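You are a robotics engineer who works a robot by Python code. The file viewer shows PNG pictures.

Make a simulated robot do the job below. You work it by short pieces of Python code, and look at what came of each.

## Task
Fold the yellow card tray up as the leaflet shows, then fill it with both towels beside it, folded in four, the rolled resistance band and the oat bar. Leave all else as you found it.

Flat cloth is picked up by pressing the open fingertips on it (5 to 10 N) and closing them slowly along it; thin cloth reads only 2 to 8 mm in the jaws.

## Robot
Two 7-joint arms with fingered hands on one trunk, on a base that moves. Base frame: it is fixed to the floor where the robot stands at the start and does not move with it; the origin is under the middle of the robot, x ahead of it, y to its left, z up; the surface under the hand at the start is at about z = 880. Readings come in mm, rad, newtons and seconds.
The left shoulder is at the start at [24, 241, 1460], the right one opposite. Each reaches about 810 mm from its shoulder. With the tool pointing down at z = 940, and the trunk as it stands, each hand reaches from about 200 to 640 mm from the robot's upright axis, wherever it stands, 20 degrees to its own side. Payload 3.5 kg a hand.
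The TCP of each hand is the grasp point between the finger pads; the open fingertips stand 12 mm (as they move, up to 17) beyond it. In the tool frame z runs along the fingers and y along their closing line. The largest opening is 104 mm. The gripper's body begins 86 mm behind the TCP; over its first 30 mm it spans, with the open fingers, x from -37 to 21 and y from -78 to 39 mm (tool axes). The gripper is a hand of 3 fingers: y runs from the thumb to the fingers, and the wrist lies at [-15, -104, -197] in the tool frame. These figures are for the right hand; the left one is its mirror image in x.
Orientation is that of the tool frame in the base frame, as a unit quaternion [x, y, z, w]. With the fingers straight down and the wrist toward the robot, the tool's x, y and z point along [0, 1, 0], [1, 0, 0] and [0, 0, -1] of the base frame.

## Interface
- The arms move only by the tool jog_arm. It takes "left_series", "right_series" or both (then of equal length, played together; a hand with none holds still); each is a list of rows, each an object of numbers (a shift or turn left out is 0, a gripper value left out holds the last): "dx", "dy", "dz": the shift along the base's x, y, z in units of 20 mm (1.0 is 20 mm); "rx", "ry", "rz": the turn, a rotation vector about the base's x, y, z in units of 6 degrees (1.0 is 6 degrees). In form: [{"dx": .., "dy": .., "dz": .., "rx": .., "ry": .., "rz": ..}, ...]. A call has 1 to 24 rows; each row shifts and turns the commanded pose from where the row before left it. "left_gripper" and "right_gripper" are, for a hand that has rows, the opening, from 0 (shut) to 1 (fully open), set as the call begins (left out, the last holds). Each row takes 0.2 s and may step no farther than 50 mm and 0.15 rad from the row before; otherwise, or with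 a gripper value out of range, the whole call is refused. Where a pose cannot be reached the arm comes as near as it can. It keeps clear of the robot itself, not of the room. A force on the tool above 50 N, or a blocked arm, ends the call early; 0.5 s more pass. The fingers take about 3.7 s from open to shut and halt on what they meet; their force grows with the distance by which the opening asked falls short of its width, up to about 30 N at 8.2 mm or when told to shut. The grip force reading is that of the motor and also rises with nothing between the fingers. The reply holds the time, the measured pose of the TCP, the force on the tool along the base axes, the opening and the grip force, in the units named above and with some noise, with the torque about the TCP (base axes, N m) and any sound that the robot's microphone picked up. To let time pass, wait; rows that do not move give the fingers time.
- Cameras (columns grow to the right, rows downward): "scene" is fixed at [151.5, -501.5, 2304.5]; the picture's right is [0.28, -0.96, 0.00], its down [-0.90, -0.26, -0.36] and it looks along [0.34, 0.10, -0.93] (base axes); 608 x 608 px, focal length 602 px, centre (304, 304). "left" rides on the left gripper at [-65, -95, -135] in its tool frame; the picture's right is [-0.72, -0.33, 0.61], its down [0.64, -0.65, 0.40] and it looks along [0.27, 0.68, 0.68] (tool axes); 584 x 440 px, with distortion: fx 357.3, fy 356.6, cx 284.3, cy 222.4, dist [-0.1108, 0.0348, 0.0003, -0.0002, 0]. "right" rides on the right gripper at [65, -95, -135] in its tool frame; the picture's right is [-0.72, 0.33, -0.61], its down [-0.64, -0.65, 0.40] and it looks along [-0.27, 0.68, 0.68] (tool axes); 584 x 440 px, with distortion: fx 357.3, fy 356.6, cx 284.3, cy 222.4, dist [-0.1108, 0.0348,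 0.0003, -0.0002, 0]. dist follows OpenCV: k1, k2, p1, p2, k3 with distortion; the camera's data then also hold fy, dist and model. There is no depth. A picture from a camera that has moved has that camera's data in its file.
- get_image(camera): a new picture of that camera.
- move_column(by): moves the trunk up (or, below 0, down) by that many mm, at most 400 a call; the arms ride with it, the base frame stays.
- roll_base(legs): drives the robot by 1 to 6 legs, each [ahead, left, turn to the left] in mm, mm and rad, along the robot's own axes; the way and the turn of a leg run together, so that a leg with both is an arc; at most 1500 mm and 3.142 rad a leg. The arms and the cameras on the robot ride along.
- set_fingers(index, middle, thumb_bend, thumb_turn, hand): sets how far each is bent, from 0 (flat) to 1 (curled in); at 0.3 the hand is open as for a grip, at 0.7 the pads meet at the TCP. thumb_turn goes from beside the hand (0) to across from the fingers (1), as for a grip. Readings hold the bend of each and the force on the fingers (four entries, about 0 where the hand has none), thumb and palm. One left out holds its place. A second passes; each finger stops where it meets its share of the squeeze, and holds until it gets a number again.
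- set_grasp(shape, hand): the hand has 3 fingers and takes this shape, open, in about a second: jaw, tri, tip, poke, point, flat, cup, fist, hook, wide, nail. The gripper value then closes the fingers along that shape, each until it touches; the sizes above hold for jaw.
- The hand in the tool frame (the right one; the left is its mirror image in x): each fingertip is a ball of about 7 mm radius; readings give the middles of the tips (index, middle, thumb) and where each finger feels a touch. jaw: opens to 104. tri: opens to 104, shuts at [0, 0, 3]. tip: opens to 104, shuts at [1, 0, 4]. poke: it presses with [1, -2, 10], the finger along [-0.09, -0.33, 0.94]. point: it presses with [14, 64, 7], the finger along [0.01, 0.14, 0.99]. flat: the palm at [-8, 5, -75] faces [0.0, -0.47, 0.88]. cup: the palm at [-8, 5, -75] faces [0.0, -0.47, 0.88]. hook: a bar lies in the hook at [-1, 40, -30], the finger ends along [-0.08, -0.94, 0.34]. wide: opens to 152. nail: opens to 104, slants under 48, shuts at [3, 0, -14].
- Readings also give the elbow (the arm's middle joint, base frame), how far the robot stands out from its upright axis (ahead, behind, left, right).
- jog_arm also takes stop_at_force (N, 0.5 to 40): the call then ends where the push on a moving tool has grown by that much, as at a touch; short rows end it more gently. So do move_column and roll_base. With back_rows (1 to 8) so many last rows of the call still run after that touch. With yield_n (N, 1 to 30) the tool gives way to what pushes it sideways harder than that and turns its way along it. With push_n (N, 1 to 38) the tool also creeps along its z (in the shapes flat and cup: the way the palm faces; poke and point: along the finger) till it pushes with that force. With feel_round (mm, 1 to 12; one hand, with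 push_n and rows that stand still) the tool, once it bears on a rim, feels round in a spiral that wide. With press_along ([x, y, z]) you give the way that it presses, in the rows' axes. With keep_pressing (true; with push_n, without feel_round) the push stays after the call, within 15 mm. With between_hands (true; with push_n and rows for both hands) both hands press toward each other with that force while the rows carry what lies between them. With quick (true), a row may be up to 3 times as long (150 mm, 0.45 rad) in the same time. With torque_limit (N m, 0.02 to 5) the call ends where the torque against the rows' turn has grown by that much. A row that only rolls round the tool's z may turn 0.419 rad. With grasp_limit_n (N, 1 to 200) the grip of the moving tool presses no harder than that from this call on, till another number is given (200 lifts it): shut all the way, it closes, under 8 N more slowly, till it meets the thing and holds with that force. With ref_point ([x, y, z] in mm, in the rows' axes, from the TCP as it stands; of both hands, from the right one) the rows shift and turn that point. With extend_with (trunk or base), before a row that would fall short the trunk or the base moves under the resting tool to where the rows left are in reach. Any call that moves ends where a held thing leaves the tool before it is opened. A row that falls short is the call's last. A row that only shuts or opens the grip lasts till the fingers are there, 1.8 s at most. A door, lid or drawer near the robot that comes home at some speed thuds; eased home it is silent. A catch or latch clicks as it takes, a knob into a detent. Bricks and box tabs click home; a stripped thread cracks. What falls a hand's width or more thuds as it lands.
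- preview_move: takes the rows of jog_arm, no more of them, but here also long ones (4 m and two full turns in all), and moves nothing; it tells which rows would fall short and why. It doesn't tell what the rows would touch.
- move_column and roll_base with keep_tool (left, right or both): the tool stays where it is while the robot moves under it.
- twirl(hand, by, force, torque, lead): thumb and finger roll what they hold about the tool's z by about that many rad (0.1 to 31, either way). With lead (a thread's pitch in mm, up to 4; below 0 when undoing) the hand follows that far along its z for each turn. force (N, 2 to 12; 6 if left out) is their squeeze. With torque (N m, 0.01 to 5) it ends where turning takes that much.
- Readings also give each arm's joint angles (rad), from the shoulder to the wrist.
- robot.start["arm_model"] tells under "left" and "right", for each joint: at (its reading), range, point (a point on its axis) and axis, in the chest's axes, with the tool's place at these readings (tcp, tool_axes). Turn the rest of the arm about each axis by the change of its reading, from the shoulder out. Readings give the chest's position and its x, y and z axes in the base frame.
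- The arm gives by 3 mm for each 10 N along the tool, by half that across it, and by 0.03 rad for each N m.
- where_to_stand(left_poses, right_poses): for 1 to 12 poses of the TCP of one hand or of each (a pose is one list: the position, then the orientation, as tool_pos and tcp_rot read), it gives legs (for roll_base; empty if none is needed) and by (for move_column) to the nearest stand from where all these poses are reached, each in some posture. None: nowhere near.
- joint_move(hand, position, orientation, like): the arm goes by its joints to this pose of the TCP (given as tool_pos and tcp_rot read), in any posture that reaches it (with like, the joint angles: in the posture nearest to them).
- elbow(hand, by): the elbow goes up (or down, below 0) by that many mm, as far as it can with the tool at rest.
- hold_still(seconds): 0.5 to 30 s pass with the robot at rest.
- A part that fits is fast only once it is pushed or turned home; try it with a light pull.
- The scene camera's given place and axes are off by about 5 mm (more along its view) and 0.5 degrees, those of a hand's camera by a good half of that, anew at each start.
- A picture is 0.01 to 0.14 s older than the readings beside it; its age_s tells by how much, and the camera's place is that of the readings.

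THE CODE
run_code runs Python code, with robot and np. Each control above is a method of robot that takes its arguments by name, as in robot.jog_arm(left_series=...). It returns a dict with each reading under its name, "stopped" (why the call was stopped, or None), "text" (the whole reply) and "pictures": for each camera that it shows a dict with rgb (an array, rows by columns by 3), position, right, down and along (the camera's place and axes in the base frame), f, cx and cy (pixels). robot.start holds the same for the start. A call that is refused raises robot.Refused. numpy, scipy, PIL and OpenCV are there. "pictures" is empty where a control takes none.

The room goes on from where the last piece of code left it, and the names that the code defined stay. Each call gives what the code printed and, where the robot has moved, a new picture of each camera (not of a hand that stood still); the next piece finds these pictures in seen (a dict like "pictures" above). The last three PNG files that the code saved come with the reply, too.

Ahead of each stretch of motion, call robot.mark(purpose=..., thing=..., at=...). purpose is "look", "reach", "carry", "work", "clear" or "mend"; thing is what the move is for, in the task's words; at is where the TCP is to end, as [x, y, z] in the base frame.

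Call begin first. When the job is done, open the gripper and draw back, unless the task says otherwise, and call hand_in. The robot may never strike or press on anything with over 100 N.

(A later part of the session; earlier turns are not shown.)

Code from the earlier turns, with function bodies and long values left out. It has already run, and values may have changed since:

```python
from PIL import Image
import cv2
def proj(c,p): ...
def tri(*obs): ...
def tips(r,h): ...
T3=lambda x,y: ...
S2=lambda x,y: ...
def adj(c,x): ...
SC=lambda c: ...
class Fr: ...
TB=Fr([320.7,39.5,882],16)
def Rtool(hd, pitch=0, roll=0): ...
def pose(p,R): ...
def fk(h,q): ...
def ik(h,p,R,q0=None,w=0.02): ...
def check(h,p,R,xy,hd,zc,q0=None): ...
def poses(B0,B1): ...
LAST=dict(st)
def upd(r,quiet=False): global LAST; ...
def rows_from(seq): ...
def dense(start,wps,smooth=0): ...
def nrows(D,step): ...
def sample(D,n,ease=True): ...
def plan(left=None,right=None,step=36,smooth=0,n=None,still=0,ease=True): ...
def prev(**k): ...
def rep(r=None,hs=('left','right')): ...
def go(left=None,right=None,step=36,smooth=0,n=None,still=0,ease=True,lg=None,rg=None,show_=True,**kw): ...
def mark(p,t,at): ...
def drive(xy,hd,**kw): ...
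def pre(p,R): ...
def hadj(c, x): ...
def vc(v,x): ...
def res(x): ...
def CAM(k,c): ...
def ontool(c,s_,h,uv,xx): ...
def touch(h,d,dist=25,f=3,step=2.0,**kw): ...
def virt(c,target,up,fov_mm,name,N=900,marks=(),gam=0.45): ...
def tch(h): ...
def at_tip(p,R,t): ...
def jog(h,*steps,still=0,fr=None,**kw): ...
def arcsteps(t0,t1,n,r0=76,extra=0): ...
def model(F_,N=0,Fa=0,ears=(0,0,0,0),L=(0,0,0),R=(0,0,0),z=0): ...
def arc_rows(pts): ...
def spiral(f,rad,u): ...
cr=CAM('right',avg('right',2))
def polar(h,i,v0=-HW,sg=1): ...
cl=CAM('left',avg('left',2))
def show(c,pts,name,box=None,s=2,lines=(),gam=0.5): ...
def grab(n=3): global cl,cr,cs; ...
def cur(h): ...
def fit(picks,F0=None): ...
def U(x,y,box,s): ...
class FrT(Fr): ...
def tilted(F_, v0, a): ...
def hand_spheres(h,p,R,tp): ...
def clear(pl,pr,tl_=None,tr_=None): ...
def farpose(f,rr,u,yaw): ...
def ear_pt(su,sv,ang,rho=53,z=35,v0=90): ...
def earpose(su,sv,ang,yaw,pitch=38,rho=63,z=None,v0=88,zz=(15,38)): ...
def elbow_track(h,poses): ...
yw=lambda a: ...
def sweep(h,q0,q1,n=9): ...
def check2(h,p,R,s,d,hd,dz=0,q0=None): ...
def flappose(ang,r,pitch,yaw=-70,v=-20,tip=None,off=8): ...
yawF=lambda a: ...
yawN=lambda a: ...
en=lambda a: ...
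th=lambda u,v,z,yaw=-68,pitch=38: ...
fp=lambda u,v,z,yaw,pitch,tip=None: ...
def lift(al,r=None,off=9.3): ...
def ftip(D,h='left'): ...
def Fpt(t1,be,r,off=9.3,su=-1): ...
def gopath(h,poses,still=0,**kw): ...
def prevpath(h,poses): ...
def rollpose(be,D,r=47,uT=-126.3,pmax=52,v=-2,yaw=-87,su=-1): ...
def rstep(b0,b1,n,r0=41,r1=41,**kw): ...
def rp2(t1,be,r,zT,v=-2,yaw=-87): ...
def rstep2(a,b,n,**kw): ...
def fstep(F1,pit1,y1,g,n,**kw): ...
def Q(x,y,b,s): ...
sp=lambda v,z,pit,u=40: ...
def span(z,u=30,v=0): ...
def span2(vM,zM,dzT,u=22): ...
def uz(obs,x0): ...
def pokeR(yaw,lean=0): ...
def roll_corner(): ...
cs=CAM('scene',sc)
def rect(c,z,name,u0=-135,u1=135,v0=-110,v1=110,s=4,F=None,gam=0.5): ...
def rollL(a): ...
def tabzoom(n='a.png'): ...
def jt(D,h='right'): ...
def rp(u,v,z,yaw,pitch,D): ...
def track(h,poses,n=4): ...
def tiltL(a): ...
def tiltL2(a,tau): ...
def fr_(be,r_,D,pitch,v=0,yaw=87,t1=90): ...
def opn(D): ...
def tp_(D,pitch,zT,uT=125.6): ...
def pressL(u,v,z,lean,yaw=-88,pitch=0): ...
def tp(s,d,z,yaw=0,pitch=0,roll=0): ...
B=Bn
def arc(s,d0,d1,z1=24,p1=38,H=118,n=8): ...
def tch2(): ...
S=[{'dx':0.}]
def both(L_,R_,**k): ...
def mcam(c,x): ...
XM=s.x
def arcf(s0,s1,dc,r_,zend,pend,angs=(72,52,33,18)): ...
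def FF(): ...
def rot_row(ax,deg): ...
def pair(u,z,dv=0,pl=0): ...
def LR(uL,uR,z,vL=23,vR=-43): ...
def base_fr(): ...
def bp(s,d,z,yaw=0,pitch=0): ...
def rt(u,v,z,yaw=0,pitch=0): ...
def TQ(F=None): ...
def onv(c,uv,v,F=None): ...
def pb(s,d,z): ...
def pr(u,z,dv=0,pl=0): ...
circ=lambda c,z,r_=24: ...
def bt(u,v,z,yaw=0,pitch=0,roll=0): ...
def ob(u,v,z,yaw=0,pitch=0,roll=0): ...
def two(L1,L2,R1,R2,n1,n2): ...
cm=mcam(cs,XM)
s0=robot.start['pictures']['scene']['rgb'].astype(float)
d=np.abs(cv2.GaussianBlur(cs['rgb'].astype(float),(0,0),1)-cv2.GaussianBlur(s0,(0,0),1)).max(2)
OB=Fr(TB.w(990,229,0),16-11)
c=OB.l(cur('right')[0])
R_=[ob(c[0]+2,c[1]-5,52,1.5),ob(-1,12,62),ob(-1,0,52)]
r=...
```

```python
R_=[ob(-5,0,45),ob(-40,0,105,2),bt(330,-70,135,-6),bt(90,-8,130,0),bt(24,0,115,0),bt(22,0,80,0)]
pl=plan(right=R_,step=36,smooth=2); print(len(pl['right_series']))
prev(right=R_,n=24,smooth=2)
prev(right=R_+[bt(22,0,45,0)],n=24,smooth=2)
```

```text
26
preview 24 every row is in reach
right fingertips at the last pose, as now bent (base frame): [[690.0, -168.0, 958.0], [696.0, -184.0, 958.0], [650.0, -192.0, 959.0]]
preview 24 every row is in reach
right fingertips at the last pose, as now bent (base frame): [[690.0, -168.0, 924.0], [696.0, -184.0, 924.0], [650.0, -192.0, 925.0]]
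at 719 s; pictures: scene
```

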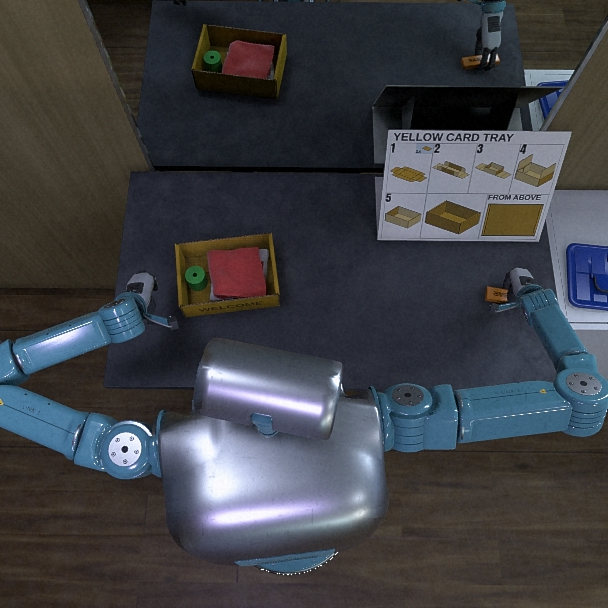

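```python
mark('carry','oat bar',B.w(22,0,52))
r=go(right=R_[:1],n=3,show_=False)
print(LAST['right_finger_gap'],LAST['right_finger forces'])
if not r['stopped'] and LAST['right_finger_gap']>25:
    r=go(right=R_[1:],n=24,smooth=2); tch('right')
grab(3); cm=mcam(cs,XM)
show(cs,[],'a.png',box=(160,200,400,380),s=4); show(cs,[],'b.png',box=(180,0,380,110),s=5)
```

```text
29.4 [2.7, 2.1, 0.0, 0.0, 4.7, 0.0]
  > right joints allow a turn about the tool's z of: [1.222, -2.269]
right t 725.2 pos [22.75 -0.49 79.3 ] F [ 0.04  0.09 -0.1 ] gap 28.8 grip 3.6 ff [2.7, 1.4, 0.0, 0.0, 4.3, 0.0] elb [616.36 152.31 259.  ]
['right_touch: [[5.2, 15.1, 3.7], [-11.0, 15.6, 3.4], [1.1, -18.4, 3.2]]'] [[6.1, 20.3, 3.8], [-11.0, 21.6, 4.2], [1.5, -24.9, 3.7]] 
[[ 16.78  19.84  75.47]
 [ 33.89  21.04  75.12]
 [ 21.12 -25.38  75.61]]
at 725 s; pictures: scene, right, a.png, b.png
```

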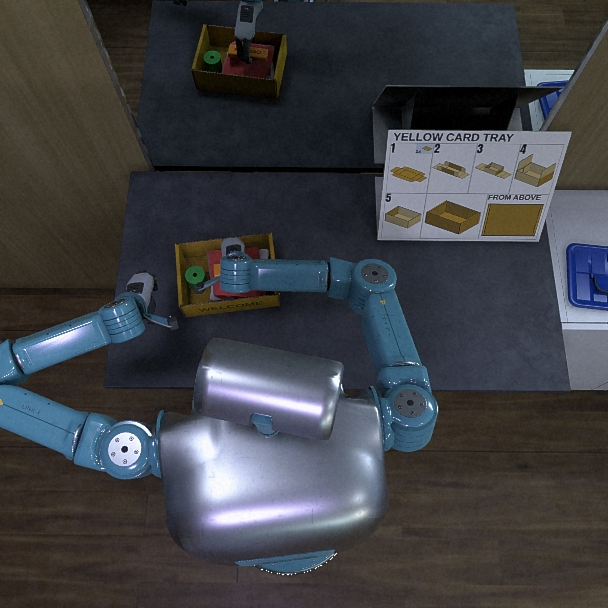

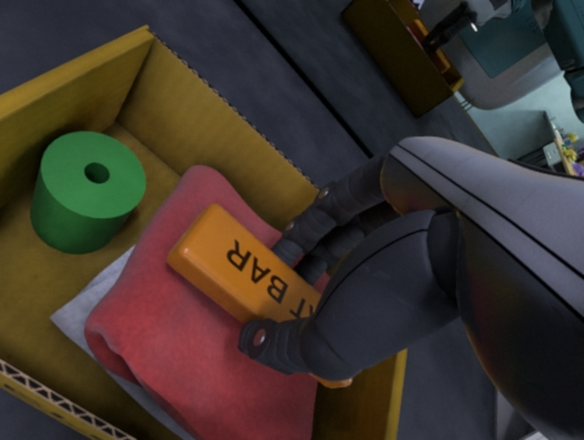

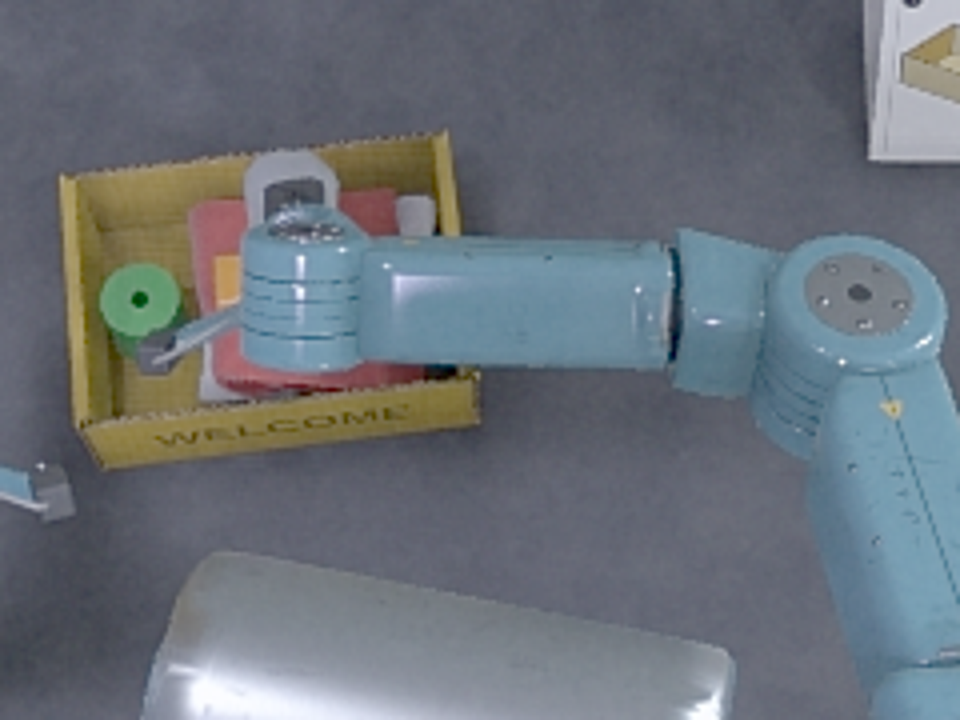

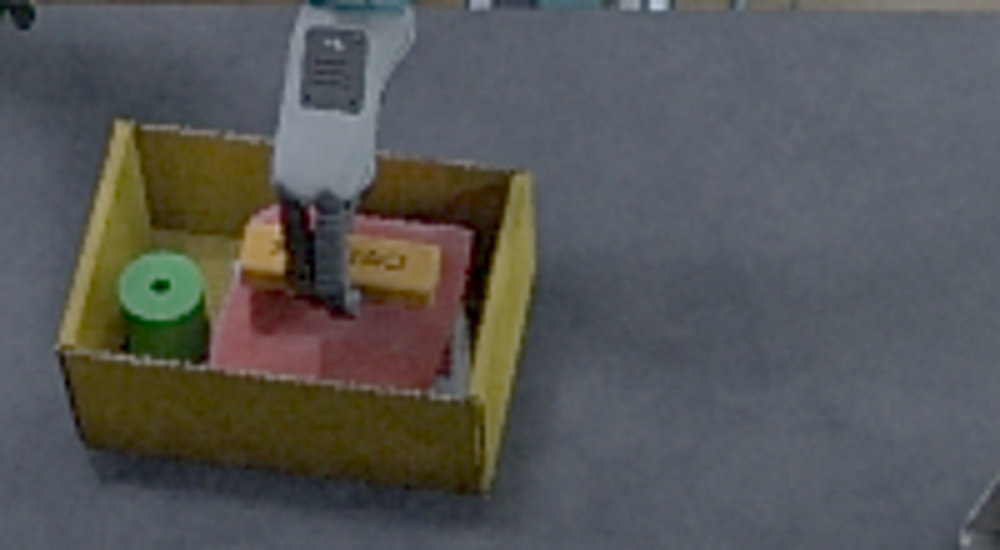

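```python
F0=np.array(LAST['right_ft_force'])
r=go(right=[bt(21,2,50,0)],n=6,still=3,stop_at_force=3); print(F0,LAST.get('right_mean force')); tch('right')
grab(3); show(cs,[],'b.png',box=(180,0,380,110),s=5)
```

```text
STOP stopped in row 8 (right hand): the force on the tool changed by as much as was asked; the commanded pose now lies on the row's line, as far along as the tool got
  > right joints allow a turn about the tool's z of: [1.047, -2.094]
  > stopped in row 8 (right hand): the force on the tool changed by as much as was asked; the commanded pose now lies on the row's line, as far along as the tool got
right t 727.4 pos [21.22  2.02 52.6 ] F [0.7  0.35 2.4 ] gap 28.8 grip 3.9 ff [2.9, 1.8, 0.0, 0.0, 4.6, 0.0] elb [614.98 147.5  245.  ]
[ 0.1  0.  -0.1] [0.41, -0.35, 3.22]
['right_touch: [[6.3, 14.8, 4.3], [-10.6, 16.1, 4.1], [0.3, -18.9, 2.3]]'] [[6.1, 20.3, 3.8], [-11.0, 21.6, 4.2], [-0.4, -24.2, 2.3]] 
[[ 15.06  22.29  48.73]
 [ 32.15  23.66  48.39]
 [ 21.73 -22.18  50.36]]
at 727 s; pictures: scene, right, b.png
```

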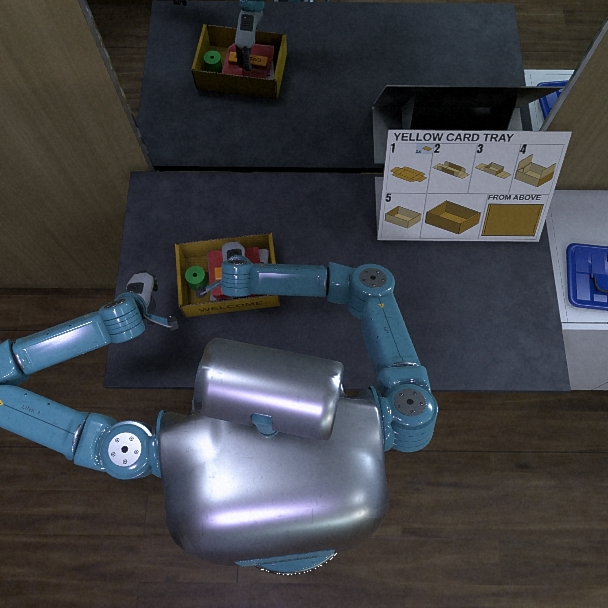

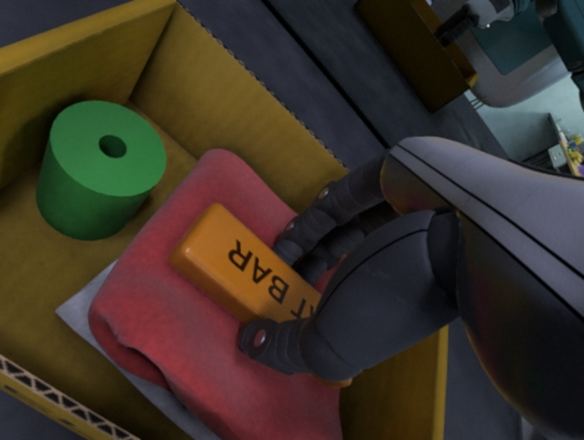

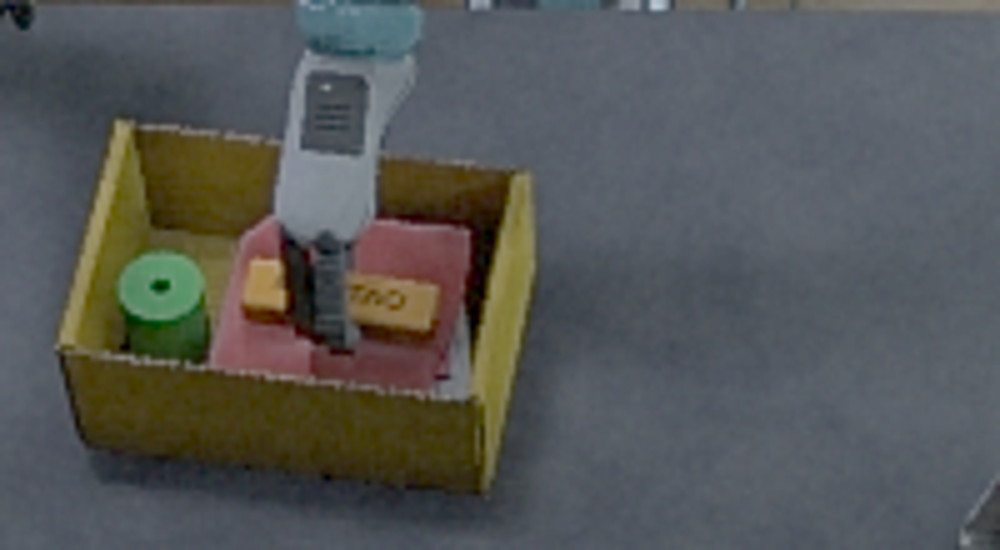

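```python
mark('clear','oat bar',B.w(230,-50,170))
r=go(right=[bt(21,2,56,0)],n=2,still=3,rg=50/104,ease=False)
R_=[bt(21,2,115,0),bt(70,-5,160,0),bt(230,-50,170,0)]
prev(right=R_,step=28,smooth=2)
r=go(right=R_,step=28,smooth=2,still=2)
grab(6); cm=mcam(cs,XM)
rect(cs,60,'a.png'); show(cs,[],'b.png',box=(180,0,320,110),s=7)
```

```text
> right joints allow a turn about the tool's z of: [1.047, -2.094]
right t 728.5 pos [20.48  1.8  55.4 ] F [-0.3 -0.2  0.4] gap 48.4 grip 0.1 ff [0.0, 0.0, 0.1, 0.0, 0.0, 0.1] elb [614.98 147.5  246.  ]
preview 13 every row is in reach
right fingertips at the last pose, as now bent (base frame): [[737.0, -376.0, 1049.0], [743.0, -391.0, 1048.0], [679.0, -407.0, 1049.0]]
  > right joints allow a turn about the tool's z of: [1.745, -4.014]
right t 731.6 pos [231.03 -50.37 169.8 ] F [-0.72  0.09  1.  ] gap 48.7 grip 0.0 ff [0.0, 0.0, 0.1, 0.1, 0.0, 0.0] elb [819.48 116.95 290.  ]
at 732 s; pictures: scene, right, a.png, b.png
```

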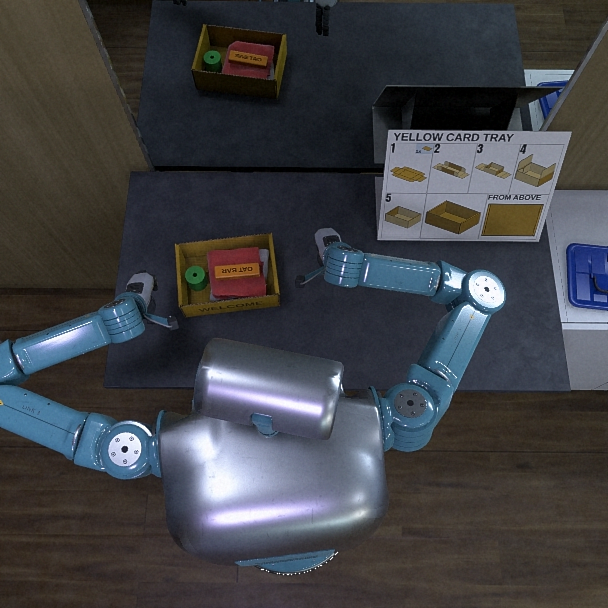

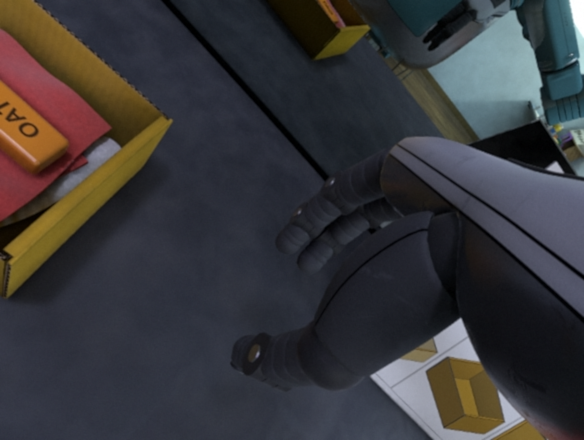

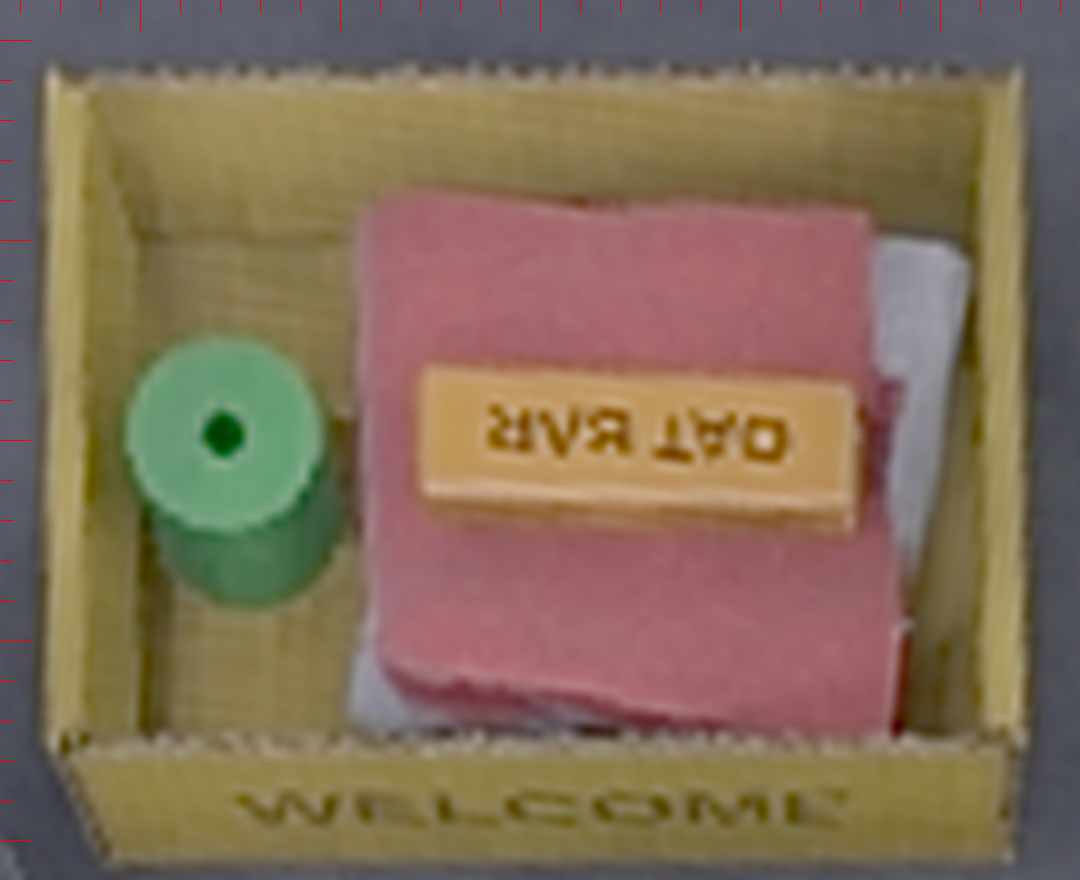

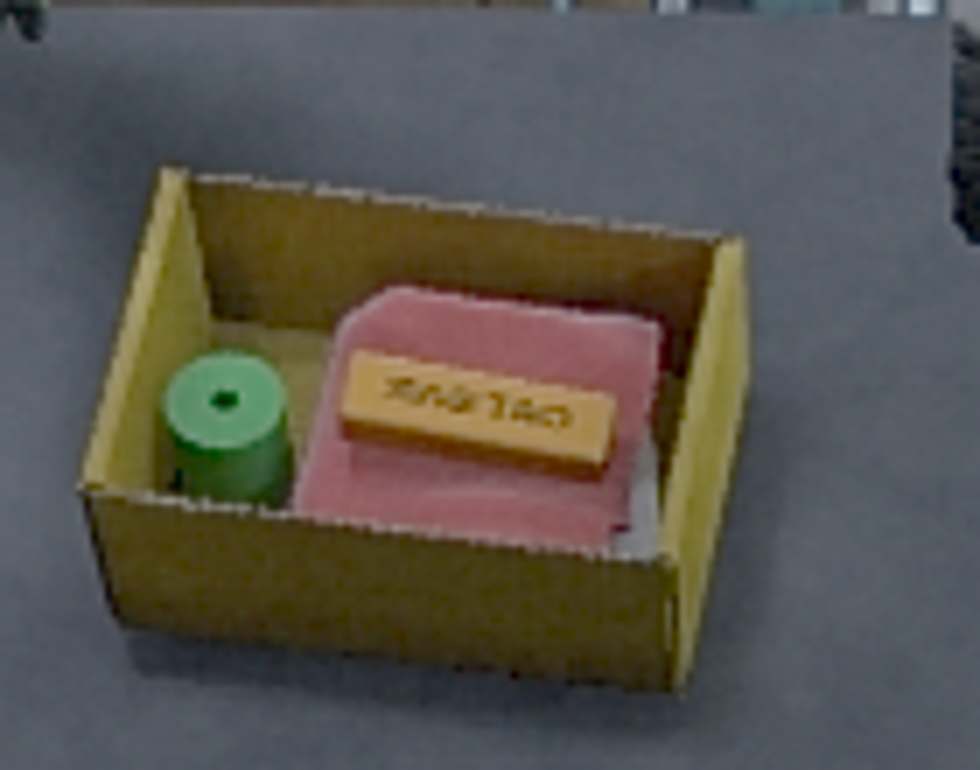

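```python
bm=(180,0,320,110)
for nm,uv,m in (('bar left near',(-29,-14),(352,352)),('bar right near',(79,-17),(615,398))):
    q=proj(cs,B.w(uv[0],uv[1],60)[None])[0]; p,e=tri((cs,q),(cm,Q(*m,bm,7))); print(nm,B.l(p),e)
show(cl,[],'a.png',box=(300,0,584,300),s=3)
d=np.abs(cv2.GaussianBlur(cs['rgb'].astype(float),(0,0),1)-cv2.GaussianBlur(s0,(0,0),1)).max(2)
Image.fromarray(np.hstack([cs['rgb'].astype(np.uint8),np.dstack([np.clip(d*4,0,255).astype(np.uint8)]*3)])).save('c.png')
```

```text
bar left near [-31.23 -12.74  57.97] [2.01 2.01]
bar right near [ 77.28 -12.69  50.58] [1.52 1.52]
at 732 s; pictures: a.png, c.png
```

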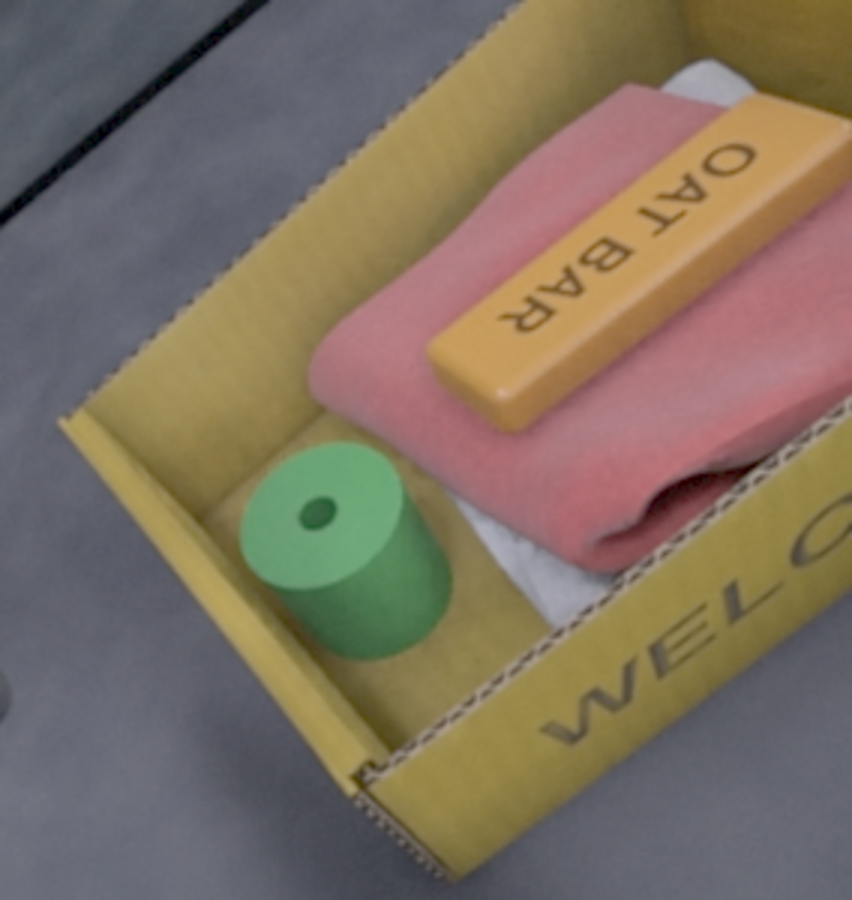

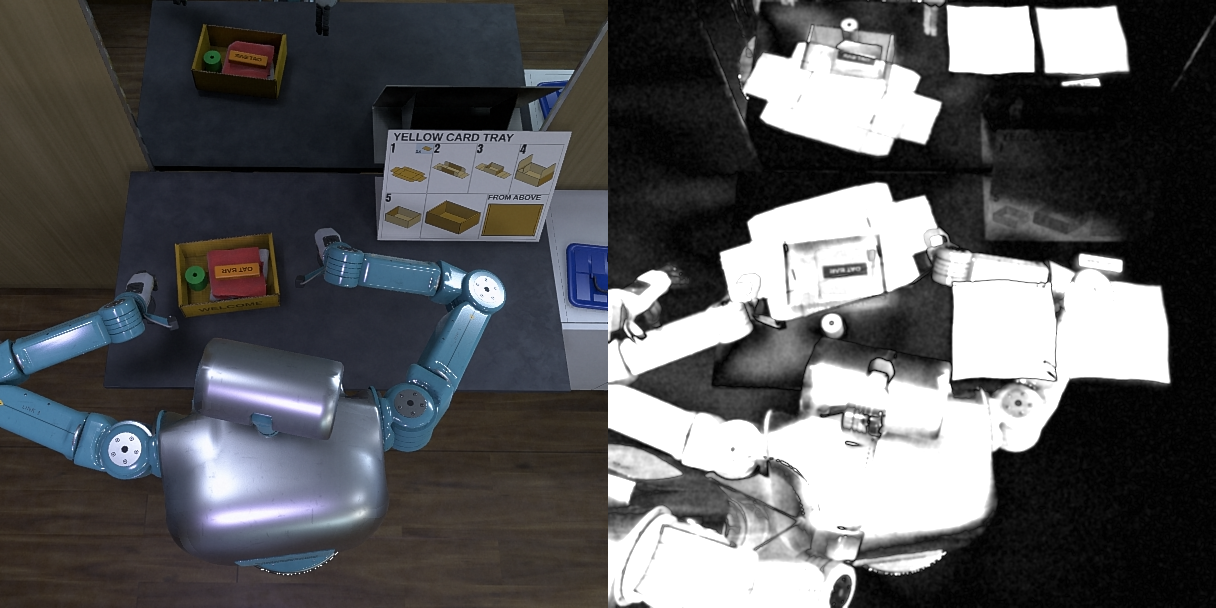

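Request:
hand_in()

```text
Handed in.
```

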